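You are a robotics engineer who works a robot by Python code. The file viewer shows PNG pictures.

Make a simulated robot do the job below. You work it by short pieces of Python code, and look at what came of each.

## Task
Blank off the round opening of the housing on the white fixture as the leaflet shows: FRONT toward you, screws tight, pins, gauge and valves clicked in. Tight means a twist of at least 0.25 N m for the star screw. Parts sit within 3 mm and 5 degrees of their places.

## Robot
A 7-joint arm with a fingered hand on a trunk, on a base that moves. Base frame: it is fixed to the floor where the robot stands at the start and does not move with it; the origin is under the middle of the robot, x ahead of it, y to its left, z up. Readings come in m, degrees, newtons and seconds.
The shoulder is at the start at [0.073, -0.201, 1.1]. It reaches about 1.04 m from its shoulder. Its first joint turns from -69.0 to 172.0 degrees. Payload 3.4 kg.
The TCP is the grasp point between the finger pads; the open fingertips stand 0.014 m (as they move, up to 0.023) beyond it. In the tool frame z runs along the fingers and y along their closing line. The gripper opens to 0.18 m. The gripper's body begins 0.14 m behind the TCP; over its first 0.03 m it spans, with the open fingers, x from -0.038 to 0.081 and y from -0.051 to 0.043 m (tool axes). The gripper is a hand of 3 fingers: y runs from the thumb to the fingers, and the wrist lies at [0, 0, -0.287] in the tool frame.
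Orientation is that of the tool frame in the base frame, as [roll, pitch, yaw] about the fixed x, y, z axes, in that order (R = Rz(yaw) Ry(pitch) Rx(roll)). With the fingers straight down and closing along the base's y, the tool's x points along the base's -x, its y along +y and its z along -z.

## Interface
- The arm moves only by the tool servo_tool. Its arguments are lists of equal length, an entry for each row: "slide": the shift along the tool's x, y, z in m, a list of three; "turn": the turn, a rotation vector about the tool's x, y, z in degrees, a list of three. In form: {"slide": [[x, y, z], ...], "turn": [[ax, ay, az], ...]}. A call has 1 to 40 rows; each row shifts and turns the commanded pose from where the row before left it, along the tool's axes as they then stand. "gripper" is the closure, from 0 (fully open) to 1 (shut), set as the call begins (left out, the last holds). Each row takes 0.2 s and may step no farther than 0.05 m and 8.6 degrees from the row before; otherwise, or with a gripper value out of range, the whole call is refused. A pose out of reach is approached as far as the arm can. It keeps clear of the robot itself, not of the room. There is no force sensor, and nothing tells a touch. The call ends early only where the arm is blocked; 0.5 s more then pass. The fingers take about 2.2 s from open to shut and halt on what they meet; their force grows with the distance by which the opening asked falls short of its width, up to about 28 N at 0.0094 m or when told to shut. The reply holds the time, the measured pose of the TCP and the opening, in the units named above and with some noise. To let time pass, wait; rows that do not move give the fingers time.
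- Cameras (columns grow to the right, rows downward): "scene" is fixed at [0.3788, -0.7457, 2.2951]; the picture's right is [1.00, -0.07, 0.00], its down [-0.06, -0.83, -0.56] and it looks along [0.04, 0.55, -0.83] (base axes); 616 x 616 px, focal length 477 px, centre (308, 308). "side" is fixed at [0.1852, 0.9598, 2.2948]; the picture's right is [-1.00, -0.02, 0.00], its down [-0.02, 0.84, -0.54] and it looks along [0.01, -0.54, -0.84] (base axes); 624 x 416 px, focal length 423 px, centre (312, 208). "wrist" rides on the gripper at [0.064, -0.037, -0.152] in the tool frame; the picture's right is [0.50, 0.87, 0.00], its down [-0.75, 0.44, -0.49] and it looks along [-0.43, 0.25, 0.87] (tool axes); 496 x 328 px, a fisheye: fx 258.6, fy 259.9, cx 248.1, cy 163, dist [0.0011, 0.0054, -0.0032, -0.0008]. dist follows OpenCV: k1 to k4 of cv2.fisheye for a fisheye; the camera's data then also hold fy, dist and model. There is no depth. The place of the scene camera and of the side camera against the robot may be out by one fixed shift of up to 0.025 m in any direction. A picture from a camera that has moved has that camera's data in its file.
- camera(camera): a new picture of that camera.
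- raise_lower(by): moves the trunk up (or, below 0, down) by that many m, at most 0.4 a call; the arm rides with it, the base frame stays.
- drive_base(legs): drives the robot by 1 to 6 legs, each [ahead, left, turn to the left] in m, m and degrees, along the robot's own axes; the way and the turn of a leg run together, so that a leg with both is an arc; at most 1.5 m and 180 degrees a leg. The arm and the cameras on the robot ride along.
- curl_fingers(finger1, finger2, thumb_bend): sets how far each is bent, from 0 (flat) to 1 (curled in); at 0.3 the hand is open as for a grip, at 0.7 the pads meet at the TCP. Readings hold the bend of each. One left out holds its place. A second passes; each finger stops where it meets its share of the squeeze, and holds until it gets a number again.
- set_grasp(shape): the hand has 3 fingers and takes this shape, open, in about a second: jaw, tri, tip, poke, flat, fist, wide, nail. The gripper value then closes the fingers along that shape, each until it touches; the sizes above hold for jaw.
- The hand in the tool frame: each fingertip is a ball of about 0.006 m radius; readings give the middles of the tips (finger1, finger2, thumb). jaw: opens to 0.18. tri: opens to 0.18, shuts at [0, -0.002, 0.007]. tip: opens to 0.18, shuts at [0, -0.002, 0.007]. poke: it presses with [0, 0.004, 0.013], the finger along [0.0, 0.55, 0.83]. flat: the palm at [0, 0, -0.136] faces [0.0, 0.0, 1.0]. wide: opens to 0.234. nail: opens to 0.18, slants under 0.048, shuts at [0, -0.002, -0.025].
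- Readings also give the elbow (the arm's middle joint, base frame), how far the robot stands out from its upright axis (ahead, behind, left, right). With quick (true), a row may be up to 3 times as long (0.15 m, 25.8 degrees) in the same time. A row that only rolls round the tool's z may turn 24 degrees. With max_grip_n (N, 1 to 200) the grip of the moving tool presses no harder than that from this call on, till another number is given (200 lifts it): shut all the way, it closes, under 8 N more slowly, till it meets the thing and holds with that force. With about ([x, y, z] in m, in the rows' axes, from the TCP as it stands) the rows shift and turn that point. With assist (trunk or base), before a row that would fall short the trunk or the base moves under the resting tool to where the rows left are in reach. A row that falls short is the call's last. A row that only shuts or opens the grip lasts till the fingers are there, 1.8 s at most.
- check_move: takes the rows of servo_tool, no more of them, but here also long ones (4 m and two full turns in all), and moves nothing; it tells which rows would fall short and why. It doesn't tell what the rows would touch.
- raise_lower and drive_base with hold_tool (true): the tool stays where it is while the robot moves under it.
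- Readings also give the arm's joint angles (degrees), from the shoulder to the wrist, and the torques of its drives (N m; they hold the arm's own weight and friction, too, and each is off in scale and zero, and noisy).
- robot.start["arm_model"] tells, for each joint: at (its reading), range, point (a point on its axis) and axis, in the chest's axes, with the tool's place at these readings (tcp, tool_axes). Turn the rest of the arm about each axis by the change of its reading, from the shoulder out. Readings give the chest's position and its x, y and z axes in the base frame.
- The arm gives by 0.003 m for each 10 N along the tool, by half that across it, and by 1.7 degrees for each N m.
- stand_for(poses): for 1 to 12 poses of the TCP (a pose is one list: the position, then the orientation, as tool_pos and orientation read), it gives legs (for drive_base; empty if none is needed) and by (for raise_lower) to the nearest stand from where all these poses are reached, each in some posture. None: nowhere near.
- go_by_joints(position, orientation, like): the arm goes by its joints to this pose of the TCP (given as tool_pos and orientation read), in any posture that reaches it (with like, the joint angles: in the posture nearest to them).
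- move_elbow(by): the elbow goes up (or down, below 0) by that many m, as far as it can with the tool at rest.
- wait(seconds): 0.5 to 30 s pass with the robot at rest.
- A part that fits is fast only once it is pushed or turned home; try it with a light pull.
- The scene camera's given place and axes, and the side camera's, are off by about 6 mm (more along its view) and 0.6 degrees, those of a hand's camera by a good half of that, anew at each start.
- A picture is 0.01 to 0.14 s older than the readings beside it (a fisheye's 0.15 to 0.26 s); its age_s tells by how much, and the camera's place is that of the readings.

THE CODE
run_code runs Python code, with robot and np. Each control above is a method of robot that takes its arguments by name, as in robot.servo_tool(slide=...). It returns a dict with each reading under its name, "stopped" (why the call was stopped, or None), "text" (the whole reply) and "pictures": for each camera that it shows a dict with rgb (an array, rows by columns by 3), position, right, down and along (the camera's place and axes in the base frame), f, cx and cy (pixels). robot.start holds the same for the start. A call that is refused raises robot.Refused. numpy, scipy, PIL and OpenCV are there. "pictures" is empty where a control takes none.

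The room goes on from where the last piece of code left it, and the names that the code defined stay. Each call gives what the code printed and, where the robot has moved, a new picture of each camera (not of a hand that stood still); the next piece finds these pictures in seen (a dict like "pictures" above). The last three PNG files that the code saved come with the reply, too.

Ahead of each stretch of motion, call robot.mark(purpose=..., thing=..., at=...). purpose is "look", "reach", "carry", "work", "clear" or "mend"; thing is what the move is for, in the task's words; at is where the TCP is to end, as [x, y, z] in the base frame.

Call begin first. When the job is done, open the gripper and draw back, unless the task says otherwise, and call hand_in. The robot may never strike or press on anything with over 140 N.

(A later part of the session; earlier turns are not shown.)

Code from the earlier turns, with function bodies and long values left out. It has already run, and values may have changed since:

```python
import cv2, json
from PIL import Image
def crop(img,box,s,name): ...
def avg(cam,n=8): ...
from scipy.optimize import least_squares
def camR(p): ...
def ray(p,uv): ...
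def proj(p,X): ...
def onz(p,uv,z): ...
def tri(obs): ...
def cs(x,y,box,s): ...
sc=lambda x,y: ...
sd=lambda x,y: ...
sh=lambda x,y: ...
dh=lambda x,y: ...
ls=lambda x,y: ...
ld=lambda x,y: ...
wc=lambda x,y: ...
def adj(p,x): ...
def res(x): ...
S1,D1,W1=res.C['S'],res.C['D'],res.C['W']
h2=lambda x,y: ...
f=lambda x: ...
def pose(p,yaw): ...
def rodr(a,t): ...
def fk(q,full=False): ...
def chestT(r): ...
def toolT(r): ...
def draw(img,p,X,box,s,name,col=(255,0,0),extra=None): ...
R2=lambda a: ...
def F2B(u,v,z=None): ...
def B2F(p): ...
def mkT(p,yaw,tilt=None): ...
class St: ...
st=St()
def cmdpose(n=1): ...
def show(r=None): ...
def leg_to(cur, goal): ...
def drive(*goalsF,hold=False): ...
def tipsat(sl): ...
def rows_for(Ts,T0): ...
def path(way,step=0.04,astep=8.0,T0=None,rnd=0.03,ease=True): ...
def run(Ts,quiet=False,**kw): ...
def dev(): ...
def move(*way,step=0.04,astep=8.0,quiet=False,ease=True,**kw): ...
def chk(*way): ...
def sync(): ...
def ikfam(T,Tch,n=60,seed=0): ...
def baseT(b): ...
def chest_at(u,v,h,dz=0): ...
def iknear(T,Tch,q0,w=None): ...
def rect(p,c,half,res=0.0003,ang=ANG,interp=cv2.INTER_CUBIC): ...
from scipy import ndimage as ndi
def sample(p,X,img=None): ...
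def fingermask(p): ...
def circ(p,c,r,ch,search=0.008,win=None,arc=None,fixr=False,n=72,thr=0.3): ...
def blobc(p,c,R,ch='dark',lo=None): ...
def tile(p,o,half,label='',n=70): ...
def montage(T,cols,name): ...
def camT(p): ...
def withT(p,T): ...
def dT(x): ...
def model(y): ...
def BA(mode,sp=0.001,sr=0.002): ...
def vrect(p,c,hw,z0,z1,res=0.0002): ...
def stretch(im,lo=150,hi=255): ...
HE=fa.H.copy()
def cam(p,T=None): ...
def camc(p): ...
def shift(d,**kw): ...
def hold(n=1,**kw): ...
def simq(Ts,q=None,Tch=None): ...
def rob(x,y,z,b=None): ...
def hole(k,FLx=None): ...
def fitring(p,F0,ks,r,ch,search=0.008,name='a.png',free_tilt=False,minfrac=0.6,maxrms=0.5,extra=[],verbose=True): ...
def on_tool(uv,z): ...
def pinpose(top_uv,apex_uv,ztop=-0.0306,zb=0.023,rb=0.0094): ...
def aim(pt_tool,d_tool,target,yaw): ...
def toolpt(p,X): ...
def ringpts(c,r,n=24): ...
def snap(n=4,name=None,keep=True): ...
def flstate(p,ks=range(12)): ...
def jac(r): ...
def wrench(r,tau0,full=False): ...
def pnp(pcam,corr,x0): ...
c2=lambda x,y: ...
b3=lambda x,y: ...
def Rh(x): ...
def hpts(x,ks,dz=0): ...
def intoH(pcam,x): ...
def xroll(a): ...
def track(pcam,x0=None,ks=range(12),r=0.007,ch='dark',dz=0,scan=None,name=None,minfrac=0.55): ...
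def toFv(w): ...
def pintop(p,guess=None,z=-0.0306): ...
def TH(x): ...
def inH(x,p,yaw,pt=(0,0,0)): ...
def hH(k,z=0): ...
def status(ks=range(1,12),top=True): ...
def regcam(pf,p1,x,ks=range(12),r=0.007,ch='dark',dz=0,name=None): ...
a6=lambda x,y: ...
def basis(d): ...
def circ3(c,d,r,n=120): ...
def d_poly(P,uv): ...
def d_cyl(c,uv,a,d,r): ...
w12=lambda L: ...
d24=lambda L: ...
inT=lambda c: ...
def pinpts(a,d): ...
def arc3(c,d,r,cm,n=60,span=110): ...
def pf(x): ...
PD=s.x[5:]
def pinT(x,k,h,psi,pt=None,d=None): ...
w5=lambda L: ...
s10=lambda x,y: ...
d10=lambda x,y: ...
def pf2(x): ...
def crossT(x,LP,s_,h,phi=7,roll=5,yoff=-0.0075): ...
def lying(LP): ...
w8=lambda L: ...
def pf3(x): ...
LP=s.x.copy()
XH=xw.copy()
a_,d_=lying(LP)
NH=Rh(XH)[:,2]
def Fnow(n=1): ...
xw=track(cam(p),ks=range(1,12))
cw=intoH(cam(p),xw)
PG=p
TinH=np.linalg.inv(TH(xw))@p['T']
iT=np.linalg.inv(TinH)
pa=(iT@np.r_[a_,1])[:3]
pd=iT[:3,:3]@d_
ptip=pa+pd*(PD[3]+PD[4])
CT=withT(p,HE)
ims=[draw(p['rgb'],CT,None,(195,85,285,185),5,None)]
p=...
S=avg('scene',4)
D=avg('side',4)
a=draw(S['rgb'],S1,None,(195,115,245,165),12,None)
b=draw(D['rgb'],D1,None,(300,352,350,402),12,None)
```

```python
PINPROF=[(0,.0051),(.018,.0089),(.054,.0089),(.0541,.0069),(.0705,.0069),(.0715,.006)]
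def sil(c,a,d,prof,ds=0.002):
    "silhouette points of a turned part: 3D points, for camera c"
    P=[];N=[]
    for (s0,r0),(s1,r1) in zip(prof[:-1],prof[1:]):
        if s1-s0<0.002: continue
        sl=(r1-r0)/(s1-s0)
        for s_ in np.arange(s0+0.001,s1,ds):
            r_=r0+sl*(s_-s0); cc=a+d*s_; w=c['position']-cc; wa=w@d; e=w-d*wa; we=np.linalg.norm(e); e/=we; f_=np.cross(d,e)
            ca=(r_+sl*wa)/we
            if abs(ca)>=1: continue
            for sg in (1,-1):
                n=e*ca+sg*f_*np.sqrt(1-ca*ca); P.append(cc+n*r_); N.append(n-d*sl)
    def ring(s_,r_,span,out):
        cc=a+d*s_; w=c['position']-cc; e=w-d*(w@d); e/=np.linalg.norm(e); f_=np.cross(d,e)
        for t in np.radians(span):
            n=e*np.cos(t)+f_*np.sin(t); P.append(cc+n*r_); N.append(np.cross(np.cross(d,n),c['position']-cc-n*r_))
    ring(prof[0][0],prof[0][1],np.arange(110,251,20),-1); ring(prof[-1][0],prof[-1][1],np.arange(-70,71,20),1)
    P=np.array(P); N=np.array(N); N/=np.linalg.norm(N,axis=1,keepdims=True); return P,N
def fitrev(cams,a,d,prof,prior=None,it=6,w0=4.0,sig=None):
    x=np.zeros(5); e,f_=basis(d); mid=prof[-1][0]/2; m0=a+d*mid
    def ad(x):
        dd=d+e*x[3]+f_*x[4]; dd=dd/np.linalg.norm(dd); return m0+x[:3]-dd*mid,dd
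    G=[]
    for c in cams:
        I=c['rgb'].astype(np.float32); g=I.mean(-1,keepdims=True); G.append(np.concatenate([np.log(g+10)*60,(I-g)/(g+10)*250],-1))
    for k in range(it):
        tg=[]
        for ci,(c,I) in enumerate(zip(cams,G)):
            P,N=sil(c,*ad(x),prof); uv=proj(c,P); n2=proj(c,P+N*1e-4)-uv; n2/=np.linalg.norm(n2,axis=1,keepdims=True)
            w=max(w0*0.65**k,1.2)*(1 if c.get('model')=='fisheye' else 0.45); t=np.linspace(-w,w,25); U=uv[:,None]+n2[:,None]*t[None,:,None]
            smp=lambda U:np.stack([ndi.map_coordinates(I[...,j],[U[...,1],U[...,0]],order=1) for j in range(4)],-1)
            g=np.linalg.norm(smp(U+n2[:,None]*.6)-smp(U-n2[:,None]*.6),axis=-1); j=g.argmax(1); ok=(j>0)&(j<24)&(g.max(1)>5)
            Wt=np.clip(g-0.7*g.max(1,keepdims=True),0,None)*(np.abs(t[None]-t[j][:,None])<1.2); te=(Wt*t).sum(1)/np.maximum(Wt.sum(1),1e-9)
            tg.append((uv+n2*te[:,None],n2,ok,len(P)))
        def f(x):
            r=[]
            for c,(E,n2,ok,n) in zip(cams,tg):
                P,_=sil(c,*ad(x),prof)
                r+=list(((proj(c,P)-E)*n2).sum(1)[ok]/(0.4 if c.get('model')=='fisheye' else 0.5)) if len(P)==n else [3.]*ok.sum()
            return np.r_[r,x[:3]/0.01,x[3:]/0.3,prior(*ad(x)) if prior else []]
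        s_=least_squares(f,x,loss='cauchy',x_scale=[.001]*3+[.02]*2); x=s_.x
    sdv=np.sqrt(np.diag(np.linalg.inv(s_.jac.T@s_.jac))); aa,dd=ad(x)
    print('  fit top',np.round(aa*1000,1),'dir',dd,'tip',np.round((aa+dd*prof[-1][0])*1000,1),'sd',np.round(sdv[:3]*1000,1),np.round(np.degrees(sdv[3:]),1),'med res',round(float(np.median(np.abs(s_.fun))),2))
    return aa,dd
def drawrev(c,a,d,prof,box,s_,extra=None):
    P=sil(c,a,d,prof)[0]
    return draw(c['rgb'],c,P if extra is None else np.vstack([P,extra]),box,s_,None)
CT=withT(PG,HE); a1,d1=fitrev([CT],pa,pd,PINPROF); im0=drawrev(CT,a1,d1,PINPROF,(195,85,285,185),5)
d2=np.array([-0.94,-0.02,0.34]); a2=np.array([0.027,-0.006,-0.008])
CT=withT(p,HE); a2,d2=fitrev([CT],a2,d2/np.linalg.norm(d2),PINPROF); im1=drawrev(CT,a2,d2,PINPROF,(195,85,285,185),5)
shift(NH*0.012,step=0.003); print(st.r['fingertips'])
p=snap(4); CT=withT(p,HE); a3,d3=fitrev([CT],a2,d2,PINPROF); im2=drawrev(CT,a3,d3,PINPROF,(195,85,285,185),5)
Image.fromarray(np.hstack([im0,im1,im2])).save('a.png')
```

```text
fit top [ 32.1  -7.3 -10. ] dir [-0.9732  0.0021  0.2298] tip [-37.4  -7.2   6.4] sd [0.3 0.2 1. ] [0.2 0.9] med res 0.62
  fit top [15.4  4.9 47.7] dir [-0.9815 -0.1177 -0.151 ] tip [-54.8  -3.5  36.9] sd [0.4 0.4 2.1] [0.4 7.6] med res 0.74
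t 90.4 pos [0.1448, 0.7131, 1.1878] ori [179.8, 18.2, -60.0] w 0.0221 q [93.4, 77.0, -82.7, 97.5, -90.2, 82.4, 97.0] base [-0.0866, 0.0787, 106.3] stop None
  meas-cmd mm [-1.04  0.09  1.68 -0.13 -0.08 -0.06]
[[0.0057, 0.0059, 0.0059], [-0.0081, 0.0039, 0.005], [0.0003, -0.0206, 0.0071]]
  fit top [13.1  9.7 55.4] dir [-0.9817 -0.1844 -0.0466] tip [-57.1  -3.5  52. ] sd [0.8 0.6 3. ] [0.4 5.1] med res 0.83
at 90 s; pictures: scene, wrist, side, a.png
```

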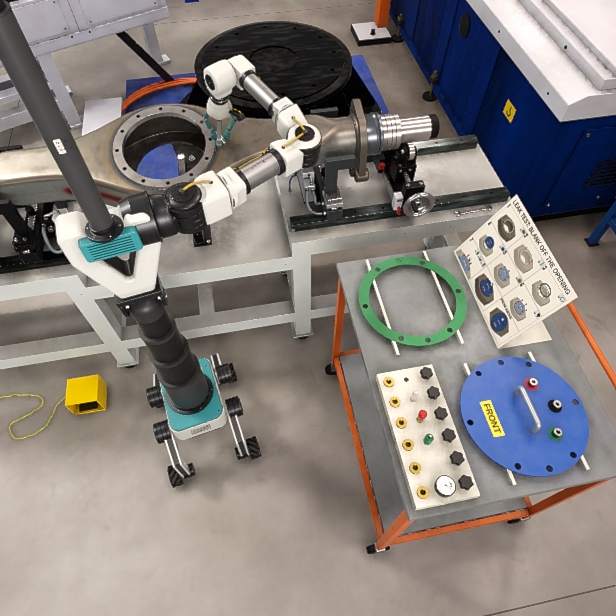

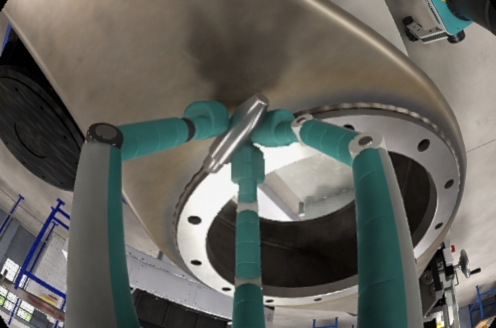

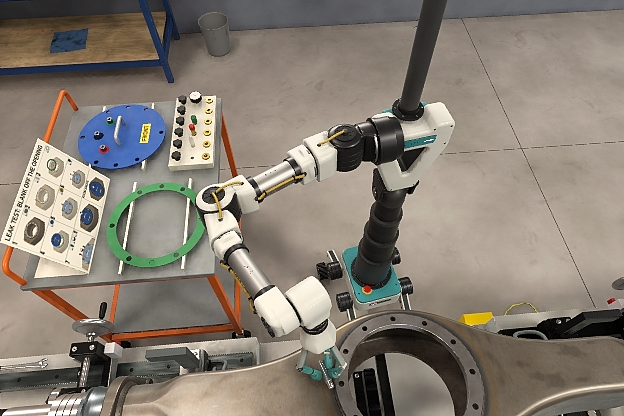

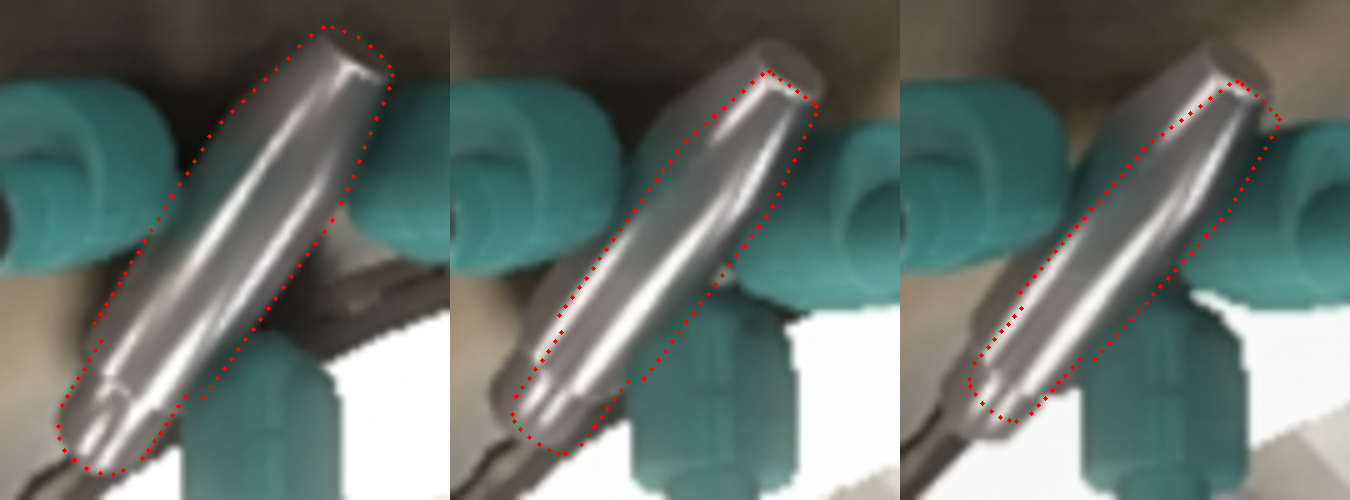

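```python
def grid(im,step=100):
    im=im.copy()
    for x_ in range(0,im.shape[1],step): cv2.line(im,(x_,0),(x_,8),(255,0,0),1); cv2.putText(im,str(x_),(x_+2,20),0,.4,(255,0,0),1)
    for y_ in range(step,im.shape[0],step): cv2.line(im,(0,y_),(8,y_),(255,0,0),1); cv2.putText(im,str(y_),(10,y_+4),0,.4,(255,0,0),1)
    return im
pA=p; st.r=robot.wait(seconds=1.0); p=snap(8); S=avg('scene',6); D=avg('side',6)
print(np.abs(p['rgb'].astype(float)-pA['rgb'])[90:180,200:275].mean())
Image.fromarray(grid(stretch(draw(p['rgb'],CT,None,(195,85,285,185),11,None),20,190))).save('a.png')
a=draw(S['rgb'],S1,None,(200,118,240,158),15,None); b=draw(D['rgb'],D1,None,(308,358,348,398),15,None); Image.fromarray(grid(np.hstack([a,b]))).save('b.png')
```

```text
5.52237037037037
at 91 s; pictures: scene, wrist, side, a.png, b.png
```

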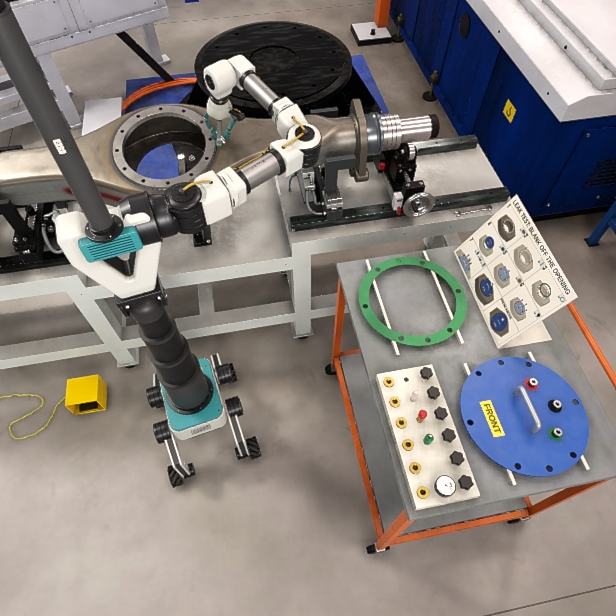

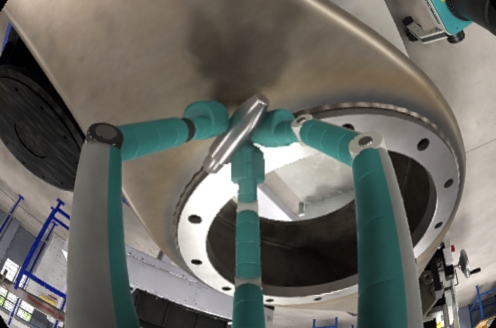

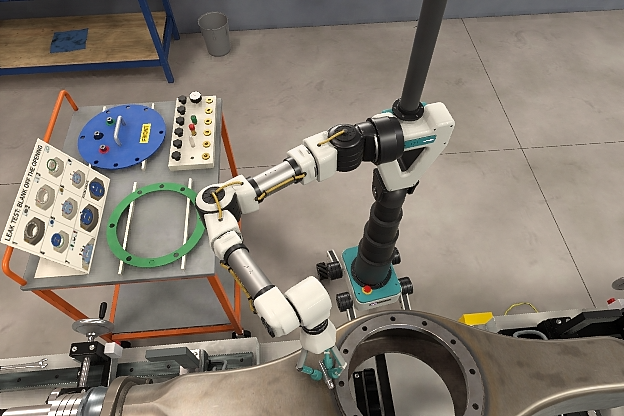

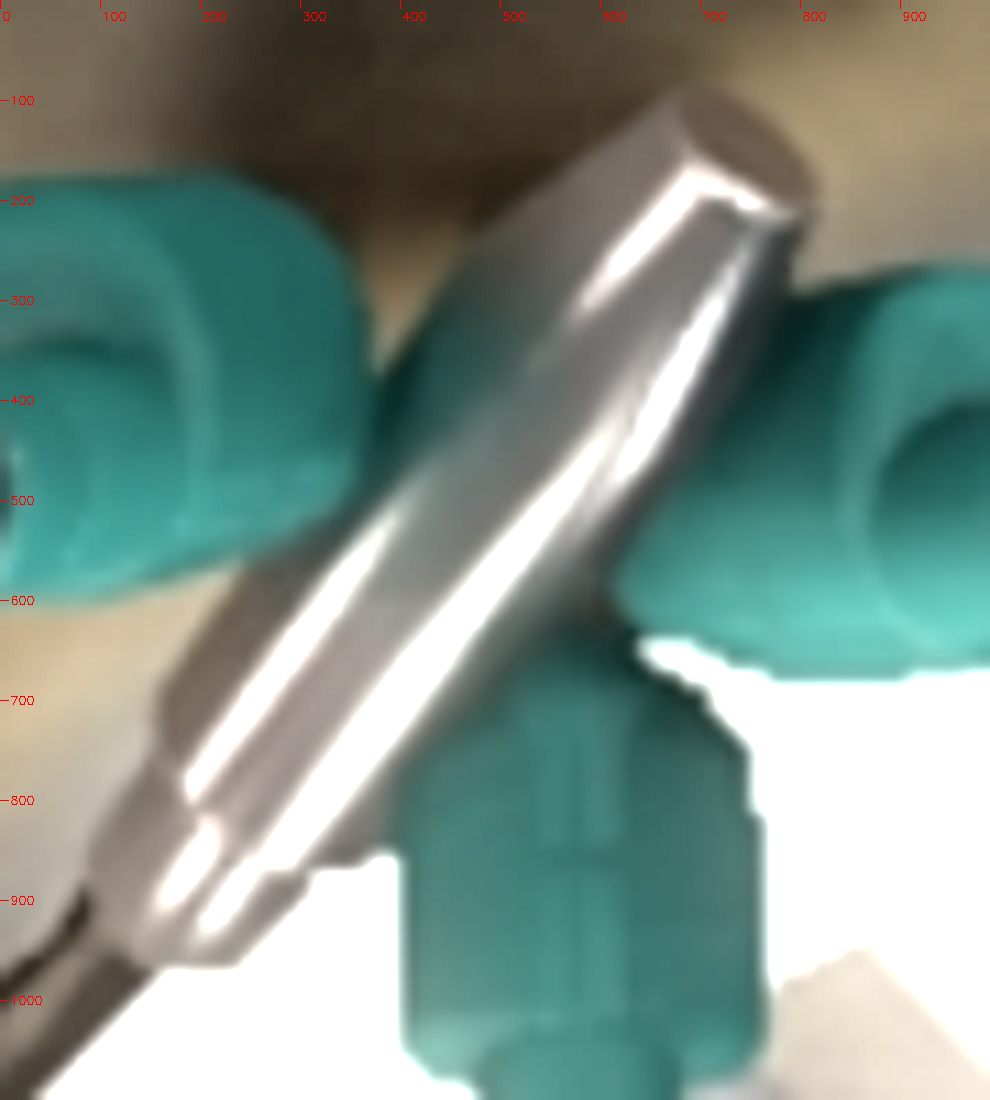

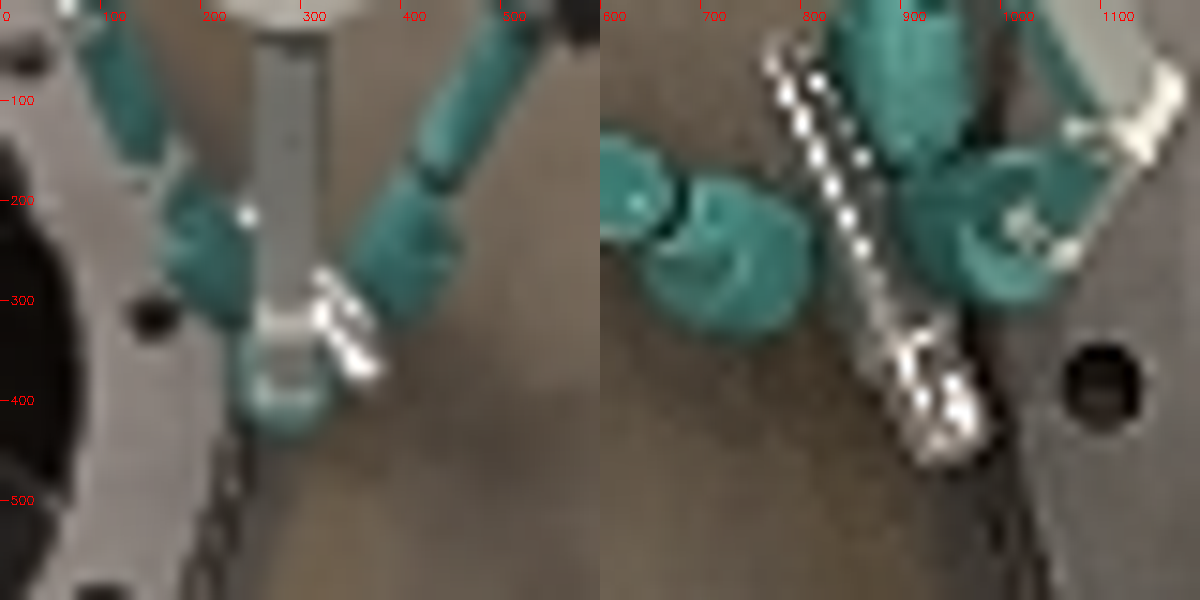

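```python
def fitpin(c,E,a,d,extra=None,sw=0.4):
    rt,rb,rs,L1,Ls,re=.0051,.0089,.0069,.054,.0175,.0063
    e,f_=basis(d)
    def ad(x): dd=d+e*x[3]+f_*x[4]; return a+x[:3],dd/np.linalg.norm(dd)
    def f(x):
        A,Dd=ad(x); r=[]
        r+=[d_poly(proj(c,circ3(A,Dd,rt)),u)/sw for u in E.get('top',[])]
        r+=[d_cyl(c,u,A,Dd,rb)/sw for u in E.get('body',[])]+[d_cyl(c,u,A,Dd,rs)/sw for u in E.get('stem',[])]
        r+=[d_poly(proj(c,arc3(A+Dd*L1,Dd,rb,c)),u)/sw for u in E.get('sh',[])]+[d_poly(proj(c,arc3(A+Dd*(L1+Ls),Dd,re,c)),u)/sw for u in E.get('end',[])]
        return np.r_[r,extra(A,Dd) if extra else []]
    s_=least_squares(f,np.zeros(5),x_scale=[.001]*3+[.02]*2,loss='soft_l1'); A,Dd=ad(s_.x); sdv=np.sqrt(np.diag(np.linalg.inv(s_.jac.T@s_.jac)))
    print('top',np.round(A*1000,1),'dir',Dd,'tip',np.round((A+Dd*(L1+Ls))*1000,1),'sd',np.round(sdv[:3]*1000,1),np.round(np.degrees(sdv[3:]),1)); print(np.round(s_.fun,1)); return A,Dd
xw=track(cam(p),ks=range(0,12)); Sr=regcam(S,S1,xw); Dr=regcam(D,D1,xw); Tt=p['T']; cd=inT(Dr); csn=inT(Sr); CT=withT(p,HE)
w11=lambda L:[cs(x,y,(195,85),11) for x,y in L]
E=dict(top=w11([(690,88),(745,103),(795,145),(817,195),(790,218),(730,200),(675,150),(668,110)]),body=w11([(465,260),(380,370),(245,570),(165,690),(390,830),(600,570),(690,440)]),
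 stem=w11([(150,780),(100,835),(303,900),(245,958)]),sh=w11([(160,740),(200,810),(270,862),(330,866)]),end=w11([(92,890),(130,950),(200,966)]))
ex=lambda A,Dd:np.r_[(proj(csn,A)[0]-cs(362,365,(200,118),15))/.5,(proj(cd,A)[0]-cs(785-600,48,(308,358),15))/.6,(proj(cd,A+Dd*.0715)[0]-cs(950-600,440,(308,358),15))/.5,((A+Dd*.031)[1]+0.0075)/.001]
pa,pd=fitpin(CT,E,np.array([0.027,-0.006,-0.008]),np.array([-0.9,-0.02,0.43])/np.linalg.norm([-0.9,-0.02,0.43]),ex); ptip=pa+pd*.0715; print(np.degrees(np.arccos(pd[2])), pa+pd*0.031)
Image.fromarray(drawrev(CT,pa,pd,PINPROF,(195,85,285,185),8)).save('a.png')
XH=xroll(12.5)
HANDPTS=np.array([[-0.059,0.034,-0.075],[-0.030,0.018,-0.037],[-0.022,0.008,0.0],[-.008,-.066,-.075],[-.038,0,-.14],[-.05,0,-.22],[-.06,0,-.3]])
for k,psi in ((6,-10),(6,-30),(6,-50),(6,-70),(0,-135),(0,-100),(0,-60),(0,-30)):
    T=pinT(XH,k,-0.017,psi); TinH=np.linalg.inv(TH(XH))@T; f_=HANDPTS@TinH[:3,:3].T+TinH[:3,3]
    Tup=pinT(XH,k,0.03,psi); mid=st.T.copy(); mid[:3,3]+=NH*0.04; q_=simq(path([mid,Tup]))
    print(k,psi,'r,z:',[(round(float(np.hypot(*x[:2])),3),round(float(x[2]),3)) for x in f_],'\n    q',np.round(q_[-1],2),'maxerr',q_[:,7].max().round(1),len(q_))
```

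```text
housing d mm [  2.9 -16.7  -1.6] roll,pitch,yaw [12.76  0.12 -0.02] holes [1, 2, 3, 4, 5, 8, 9, 10] rms 0.06
regcam [0, 1, 2, 3, 4, 5, 6, 7, 8, 9, 10, 11] rms px 0.06
regcam [0, 5, 6, 7, 8, 9, 10, 11] rms px 0.04
top [28.3 -7.  -2.8] dir [-0.9604 -0.0445  0.2751] tip [-40.4 -10.1  16.8] sd [0.3 0.3 1.4] [0.2 0.7]
[ 0.3  0.6  0.5  0.3  0.5  0.2  0.2  1.9 -1.   0.3 -0.4 -0.8 -1.1 -1.6 -4.6 -2.7 -0.5  0.3 -1.8  1.1  1.4  2.4  0.6  0.5  0.6  2.9  1.8  2.1 -2.1 -0.4  1.2
  0.9 -0.8]
74.03444987408112 [-0.0015 -0.0083  0.0057]
6 -10 r,z: [(0.074, -0.008), (0.117, 0.009), (0.155, 0.006), (0.121, 0.037), (0.025, 0.029), (0.067, 0.039), (0.146, 0.052)] 
    q [ 66.05  58.6  -79.25  97.   -26.46  29.12 172.     0.     0.37  -0.33   1.3 ] maxerr 0.0 19
6 -30 r,z: [(0.066, -0.008), (0.112, 0.009), (0.15, 0.006), (0.156, 0.037), (0.074, 0.029), (0.112, 0.039), (0.18, 0.052)] 
    q [ 60.44  63.04 -80.64 114.88 -24.29  -4.19 172.     0.     0.39  -0.36   1.29] maxerr 0.0 21
6 -50 r,z: [(0.085, -0.008), (0.117, 0.009), (0.148, 0.006), (0.188, 0.037), (0.126, 0.029), (0.17, 0.039), (0.234, 0.052)] 
    q [ 54.79  58.05 -81.58 126.12 -25.91 -38.99 172.     0.     0.37  -0.35   1.26] maxerr 0.0 23
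6 -70 r,z: [(0.118, -0.008), (0.131, 0.009), (0.148, 0.006), (0.216, 0.037), (0.174, 0.029), (0.227, 0.039), (0.292, 0.052)] 
    q [ 52.81  44.4  -84.7  128.4  -29.47 -72.98 172.     0.     0.3   -0.32   1.21] maxerr 0.0 25
0 -135 r,z: [(0.166, -0.008), (0.162, 0.009), (0.174, 0.006), (0.073, 0.037), (0.133, 0.029), (0.171, 0.039), (0.231, 0.052)] 
    q [ 119.19   30.92 -138.37  122.01 -139.42  115.     55.67    0.      0.23   -0.26    1.53] maxerr 0.0 20
0 -100 r,z: [(0.22, -0.008), (0.194, 0.009), (0.184, 0.006), (0.12, 0.037), (0.213, 0.029), (0.267, 0.039), (0.332, 0.052)] 
    q [ 133.3    50.79 -147.    141.07 -164.     94.63   32.94   53.43    0.35   -0.34    1.55] maxerr 53.4 23
0 -60 r,z: [(0.26, -0.008), (0.218, 0.009), (0.188, 0.006), (0.186, 0.037), (0.281, 0.029), (0.351, 0.039), (0.424, 0.052)] 
    q [ 135.5   117.02 -147.    131.41   49.52   -8.31   98.     16.62    0.46   -0.63    1.26] maxerr 16.6 24
0 -30 r,z: [(0.271, -0.008), (0.224, 0.009), (0.186, 0.006), (0.227, 0.037), (0.31, 0.029), (0.387, 0.039), (0.465, 0.052)] 
    q [ 66.8   93.07 -92.31  99.72  11.53  41.83 138.68   0.     0.48  -0.52   1.38] maxerr 0.0 21
at 91 s; pictures: a.png
```

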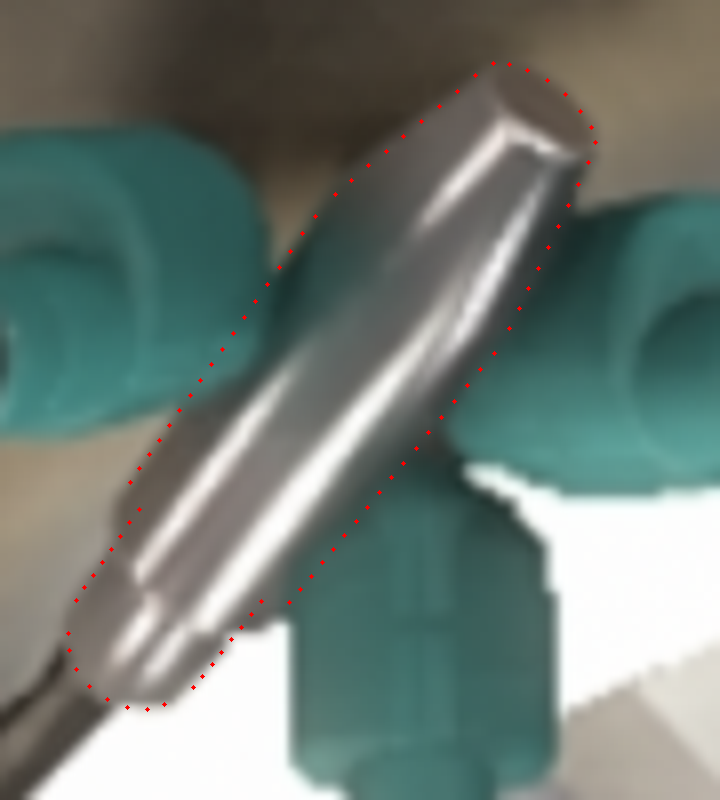

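```python
PSI=-20
mid=st.T.copy(); mid[:3,3]+=NH*0.012
Tb=pinT(XH,0,0.014,PSI)
Ts_=path([mid,Tb],0.008,5.5); iH=np.linalg.inv(TH(XH))
print([round(float((iH@T@np.r_[ptip,1])[2]),3) for T in Ts_]); print([round(float((HANDPTS@(iH@T)[:3,:3].T+(iH@T)[:3,3])[:,2].min()),3) for T in Ts_])
print(np.round(simq(Ts_),2)[[5,10,-1]]); t=chk(*Ts_)
assert 'every row' in t
robot.mark(purpose='carry',thing='first pin',at=list(Tb[:3,3]))
run(Ts_); print(st.r['fingertips'],st.r['joint torques'],st.r['elbow'])
st.r=robot.wait(seconds=0.8)
p=snap(8); S=avg('scene',6); D=avg('side',6); xw=track(cam(p),ks=range(0,12),scan=np.arange(5,20,.5),name='c.png'); CT=withT(p,HE)
Image.fromarray(grid(stretch(draw(p['rgb'],CT,None,(180,85,290,205),9,None),20,220))).save('a.png')
a=draw(S['rgb'],S1,None,(192,108,232,148),15,None); b=draw(D['rgb'],D1,None,(320,355,360,395),15,None); Image.fromarray(grid(np.hstack([a,b]))).save('b.png')
```

```text
[0.019, 0.026, 0.027, 0.026, 0.024, 0.023, 0.022, 0.021, 0.019, 0.018, 0.017, 0.016, 0.014, 0.013, 0.012, 0.012, 0.011, 0.01, 0.01, 0.01, 0.009, 0.009, 0.01, 0.01, 0.011, 0.011, 0.012, 0.014, 0.014]
[0.035, 0.043, 0.044, 0.044, 0.045, 0.045, 0.045, 0.045, 0.045, 0.045, 0.044, 0.044, 0.043, 0.043, 0.043, 0.042, 0.041, 0.041, 0.04, 0.04, 0.039, 0.039, 0.038, 0.038, 0.038, 0.033, 0.029, 0.025, 0.023]
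[[ 92.49  74.79 -82.01  86.43 -78.21  85.77 103.42   0.     0.44  -0.4    1.4 ]
 [ 88.43  73.11 -82.15  74.28 -62.78  86.91 112.6    0.     0.43  -0.39   1.39]
 [ 62.64  85.95 -86.23  85.91   1.68  56.12 144.42   0.     0.47  -0.48   1.36]]
every row is in reach
fingertips at the last pose, as now bent (base frame): [[0.109, 0.742, 1.228], [0.113, 0.743, 1.215], [0.103, 0.719, 1.216]]
t 97.7 pos [0.1149, 0.7383, 1.2222] ori [129.3, -71.3, -143.9] w 0.0221 q [61.9, 86.9, -85.5, 88.7, 1.3, 53.8, 144.4] base [-0.0866, 0.0787, 106.3] stop None
  meas-cmd mm [-0.84  2.1  -0.02 -0.04 -0.33  0.07]
[[0.005, 0.0051, 0.0062], [-0.0089, 0.0028, 0.0043], [0.0003, -0.0206, 0.0071]] [12.62, 15.28, 11.45, 0.74, 0.62, 0.31, 0.02] [0.4546, 0.3089, 1.369]
  housing d mm [  3.5 -17.7  -3. ] roll,pitch,yaw [12.56  0.32 -0.03] holes [0, 1, 3, 4, 5, 6, 8, 9, 10] rms 0.09
at 99 s; pictures: scene, wrist, side, c.png, a.png, b.png
```

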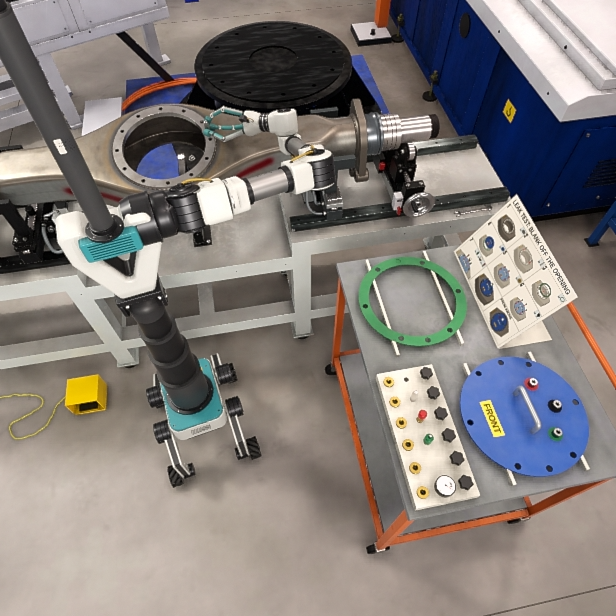

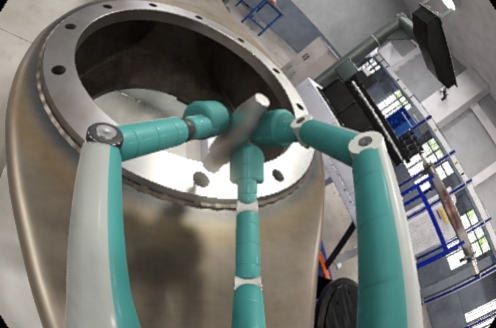

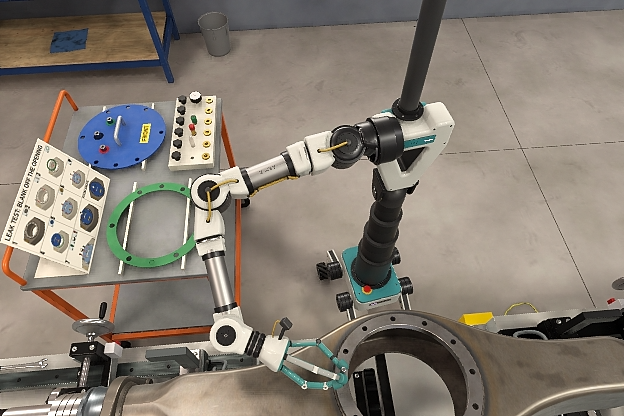

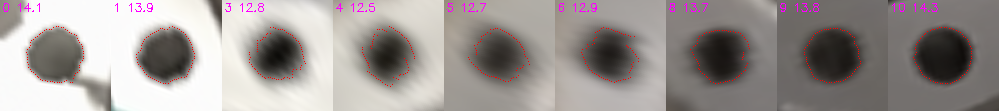

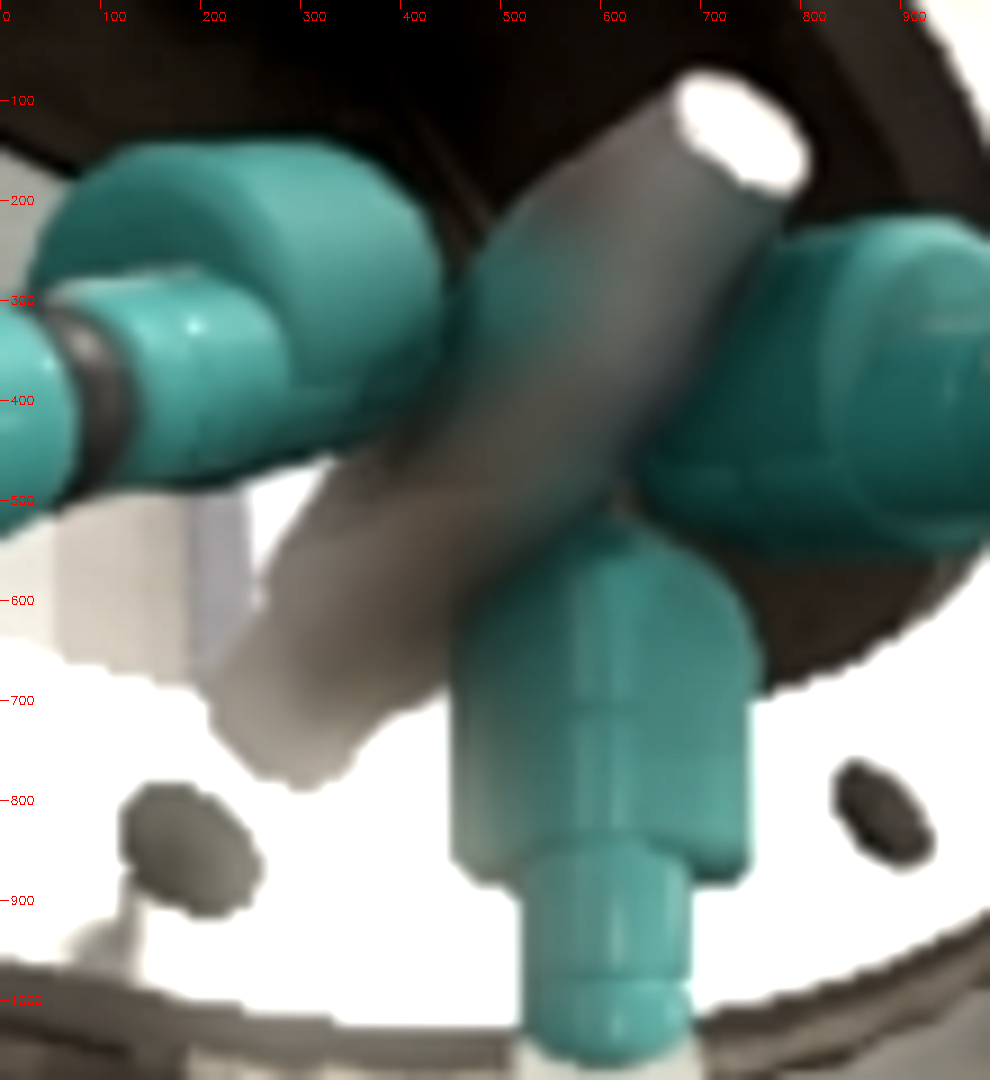

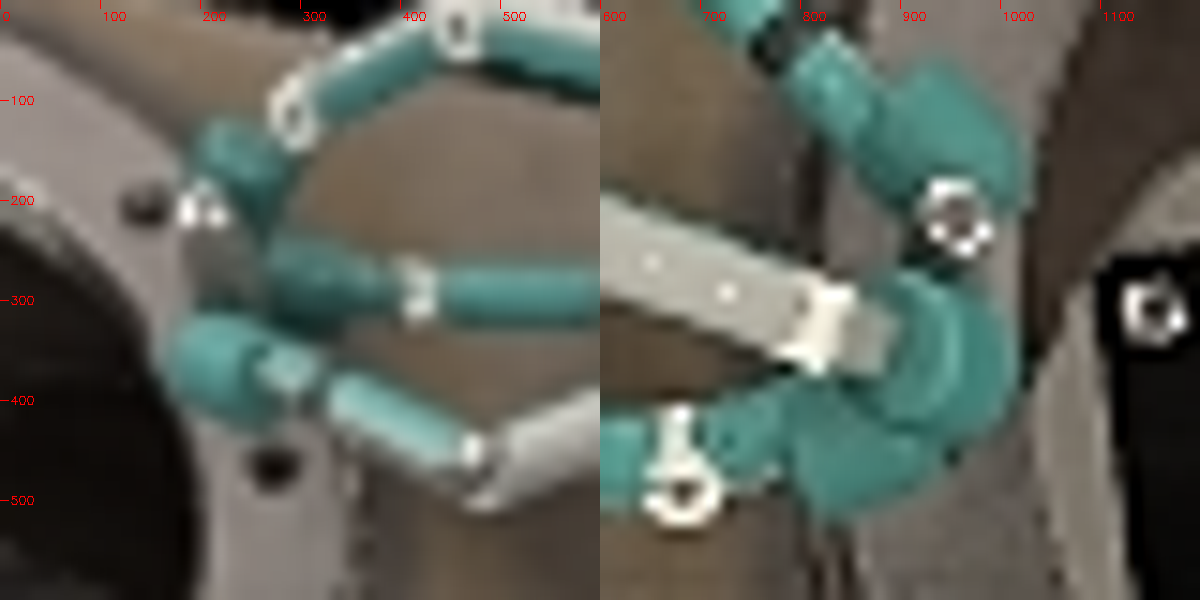

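```python
Sr=regcam(S,S1,xw); Dr=regcam(D,D1,xw); Tt=p['T']; cd=inT(Dr); csn=inT(Sr)
w9=lambda L:[cs(x,y,(180,85),9) for x,y in L]
E=dict(top=w9([(700,70),(755,88),(795,125),(808,162),(785,194),(735,182),(685,138),(674,100)]),body=w9([(500,225),(450,290),(330,462),(268,560),(600,505),(480,610),(690,385)]),
 stem=w9([(240,628),(212,672),(372,735),(355,760)]),sh=w9([(260,600),(395,714),(435,698)]),end=w9([(208,715),(250,770),(305,792),(345,778)]))
ex=lambda A,Dd:np.r_[(proj(csn,A)[0]-cs(202,203,(192,108),15))/.3,(proj(cd,A)[0]-cs(957-600,217,(320,355),15))/.25,((A+Dd*.031)[1]+0.0085)/.0015]
pa,pd=fitpin(CT,E,pa,pd,ex,sw=0.6); ptip=pa+pd*.0715
print('top by rays',tri([(CT,w9([(741,132)])[0]),(csn,cs(202,203,(192,108),15)),(cd,cs(957-600,217,(320,355),15))]))
def rel(p,xw,k,pt,d):
    Th=np.linalg.inv(TH(xw))@p['T']; t=(Th@np.r_[pt,1])[:3]-hH(k); dd=Th[:3,:3]@d; print('tip - hole (flange frame) mm',np.round(t*1000,2),'axis deg',np.round(np.degrees(dd[:2]),1)); return t,dd
rel(p,xw,0,ptip,pd); h0=toolpt(p,hpts(xw,[0])[0]); n_t=Tt[:3,:3].T@(-Rh(xw)[:,2])
Image.fromarray(drawrev(CT,pa,pd,PINPROF,(180,85,290,205),8,circ3(h0,n_t,.007,24))).save('a.png')
```

```text
regcam [0, 1, 2, 3, 4, 5, 6, 7, 8, 9, 10, 11] rms px 0.04
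regcam [5, 6, 7, 8, 9, 10, 11] rms px 0.05
top [27.5 -6.5 -0.7] dir [-0.9591 -0.0544  0.2779] tip [-41.1 -10.4  19.1] sd [0.4 0.3 0.6] [0.3 0.6]
[ 1.2  1.9  2.   1.3  1.7  1.9  1.5  0.1  0.5  0.9  0.5 -0.5  0.6 -4.  -1.   0.9  0.5 -0.1  0.4  1.7  2.7  1.1  0.3  1.4  0.2  2.5  0.3  1.  -0.3 -0.7  0.2]
top by rays (array([ 0.0277, -0.0059, -0.0005]), [array([ 0.7, -0.2]), array([0. , 0.1]), array([0., 0.])])
tip - hole (flange frame) mm [-3.46  1.8  14.53] axis deg [-0.  -0.5]
at 99 s; pictures: a.png
```

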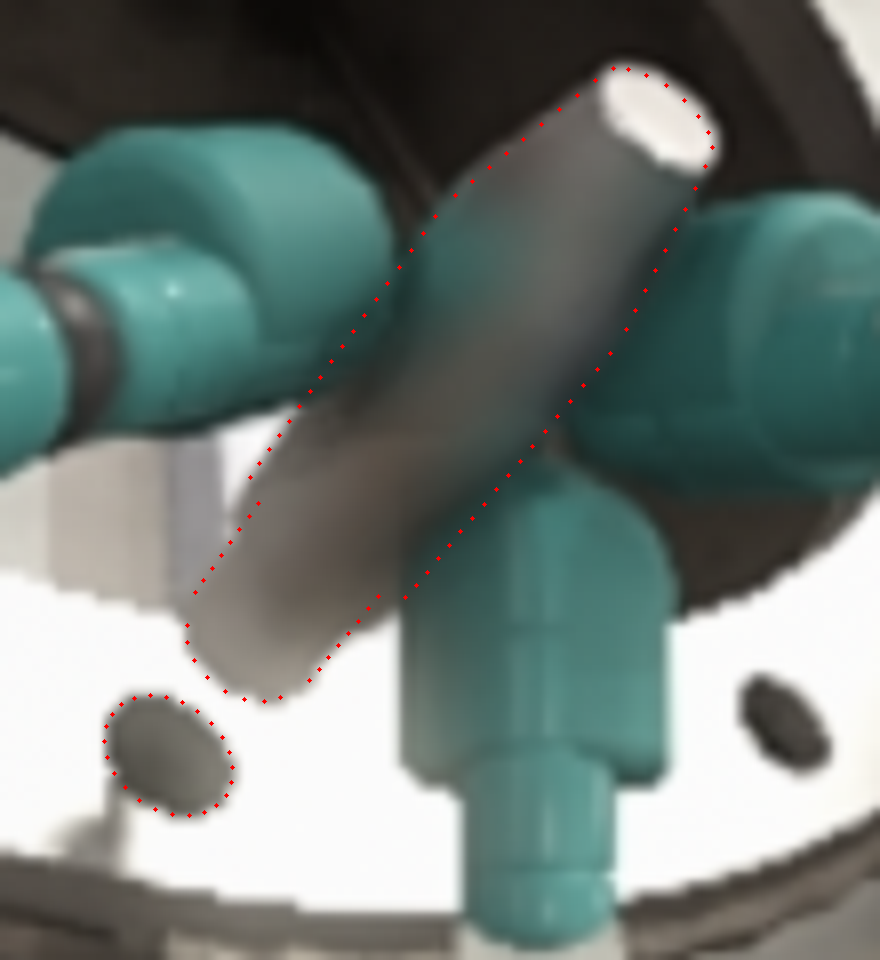

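```python
def hshift(d,x=None,**kw): return shift(Rh(XH if x is None else x)@np.array(d,float),**kw)
XH=xw.copy()
hshift([0.00346,-0.0018,-0.012],step=0.004)
p=snap(6); S=avg('scene',6); D=avg('side',6); xw=track(cam(p),ks=range(1,12)); CT=withT(p,HE); tau0=st.r['joint torques']
rel(p,xw,0,ptip,pd); Tt=p['T']; h0=toolpt(p,hpts(xw,[0])[0]); n_t=Tt[:3,:3].T@(-Rh(xw)[:,2])
Image.fromarray(grid(np.hstack([draw(p['rgb'],CT,None,(190,140,240,190),13,None),drawrev(CT,pa,pd,PINPROF,(190,140,240,190),13,circ3(h0,n_t,.007,24))]))).save('a.png')
Sr=regcam(S,S1,xw); Dr=regcam(D,D1,xw); cd=inT(Dr); csn=inT(Sr)
a=draw(S['rgb'],csn,[pa,ptip],(192,112,232,152),15,None); b=draw(D['rgb'],cd,[pa],(320,355,360,395),15,None); Image.fromarray(grid(np.hstack([a,b]))).save('b.png')
```

```text
t 100.0 pos [0.1179, 0.7382, 1.2101] ori [129.2, -71.4, -143.8] w 0.0228 q [60.7, 86.6, -86.0, 87.9, 2.5, 54.3, 142.4] base [-0.0866, 0.0787, 106.3] stop None
  meas-cmd mm [-1.11  0.76  0.01 -0.08 -0.23  0.07]
  housing d mm [  3.  -16.1  -3.6] roll,pitch,yaw [12.54  0.26 -0.03] holes [1, 3, 4, 5, 6, 9, 10] rms 0.12
tip - hole (flange frame) mm [ 0.32 -1.47  3.19] axis deg [-0.1 -0.5]
regcam [1, 2, 3, 4, 5, 6, 7, 8, 9, 10, 11] rms px 0.04
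regcam [5, 6, 7, 8, 9, 10, 11] rms px 0.04
at 100 s; pictures: scene, wrist, side, a.png, b.png
```

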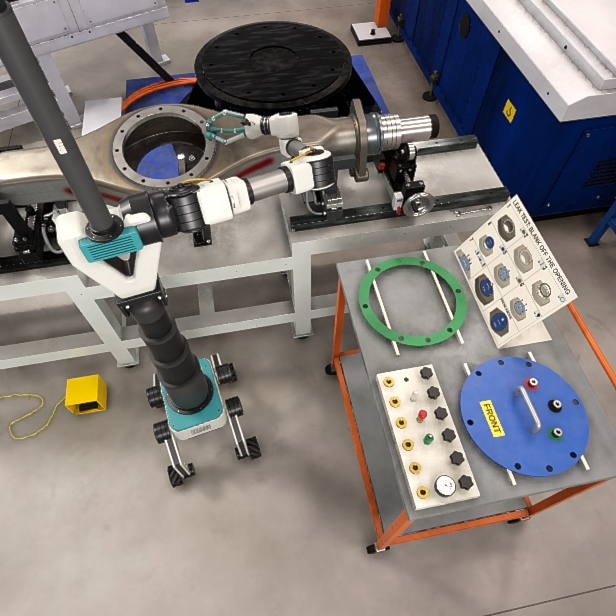

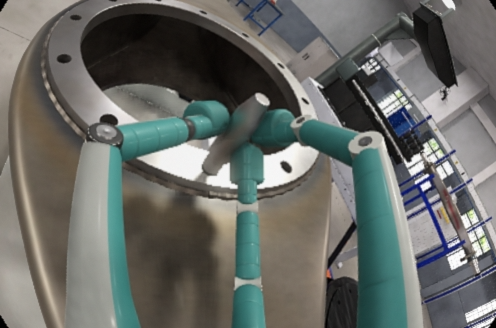

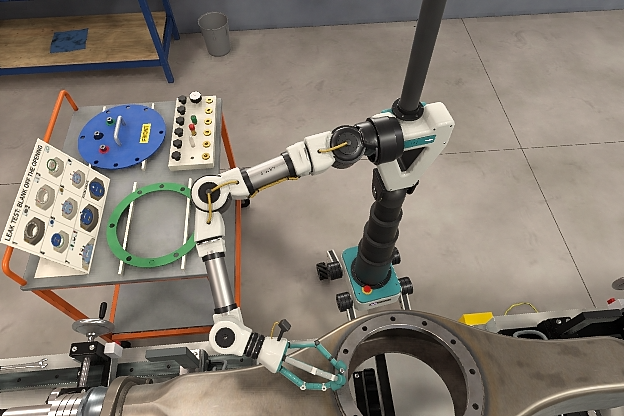

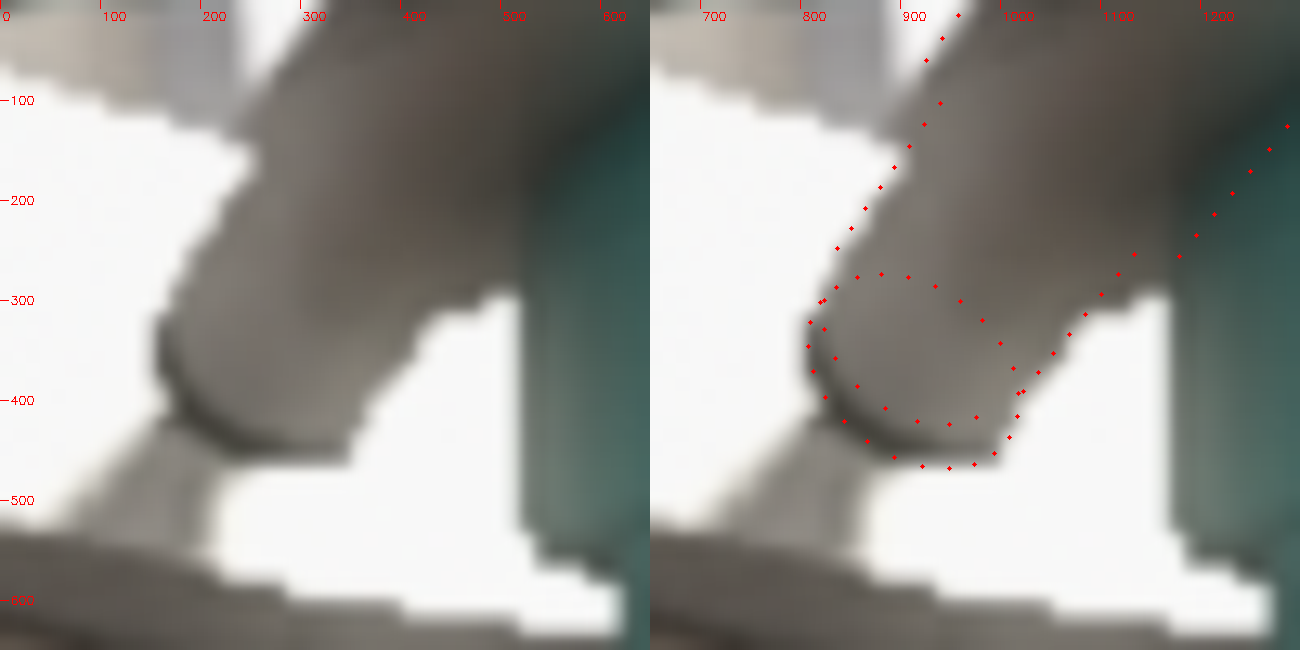

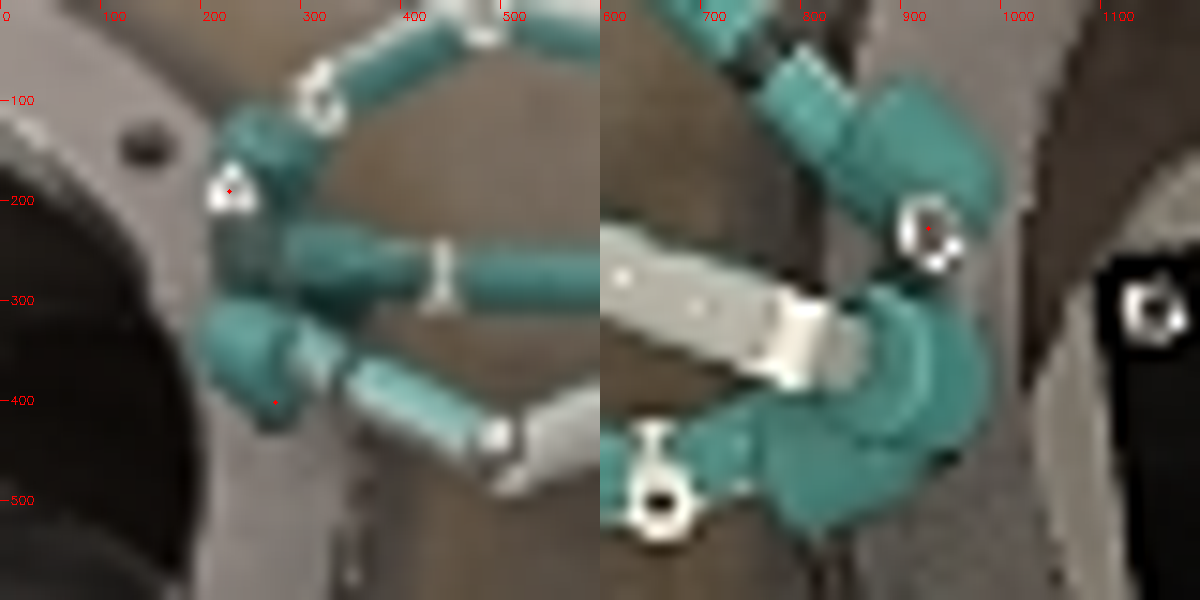

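```python
def FH(): return Rh(XH).T@wrench(st.r,tau0)[0]
robot.mark(purpose='work',thing='first pin',at=list(st.T[:3,3]-NH*0.02))
ims=[]; dep=0
for i,dd in enumerate([(-0.0003,0.0007,-0.0015),(0,0,-0.0015),(0,0,-0.0015),(0,0,-0.0015),(0,0,-0.002)]):
    hshift(dd,quiet=True); dep-=dd[2]; F=FH(); p=snap(2); ims.append(draw(p['rgb'],CT,None,(190,85,280,190),4,None)); print(round(dep*1000,1),np.round(F,1),st.r['fingertips'])
    if np.linalg.norm(F)>3.5: break
xw=track(cam(p),ks=range(1,12)); rel(p,xw,0,ptip,pd)
montage(ims,min(len(ims),3),'a.png')
```

```text
1.5 [-0.3  0.8 -0.8] [[0.005, 0.0051, 0.0062], [-0.0089, 0.0028, 0.0043], [0.0003, -0.0206, 0.0071]]
3.0 [ 0.8 -0.2 -0.1] [[0.005, 0.0051, 0.0062], [-0.0089, 0.0028, 0.0043], [0.0003, -0.0206, 0.0071]]
4.5 [-0.1  0.5  0.1] [[0.005, 0.0051, 0.0062], [-0.0089, 0.0028, 0.0043], [0.0003, -0.0206, 0.0071]]
6.0 [0.5 0.4 0.8] [[0.0059, 0.0062, 0.0054], [-0.0089, 0.0028, 0.0043], [0.0003, -0.0206, 0.0071]]
8.0 [-0.3  0.8  0.3] [[0.0051, 0.0048, 0.0063], [-0.0075, 0.0041, 0.0049], [0.0003, -0.0206, 0.0071]]
  housing d mm [  4.  -15.6  -5.6] roll,pitch,yaw [12.41  0.22 -0.01] holes [1, 3, 4, 5, 6, 9, 10, 11] rms 0.15
tip - hole (flange frame) mm [-1.01 -0.77 -2.9 ] axis deg [-0.1 -0.4]
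at 103 s; pictures: scene, wrist, side, a.png
```

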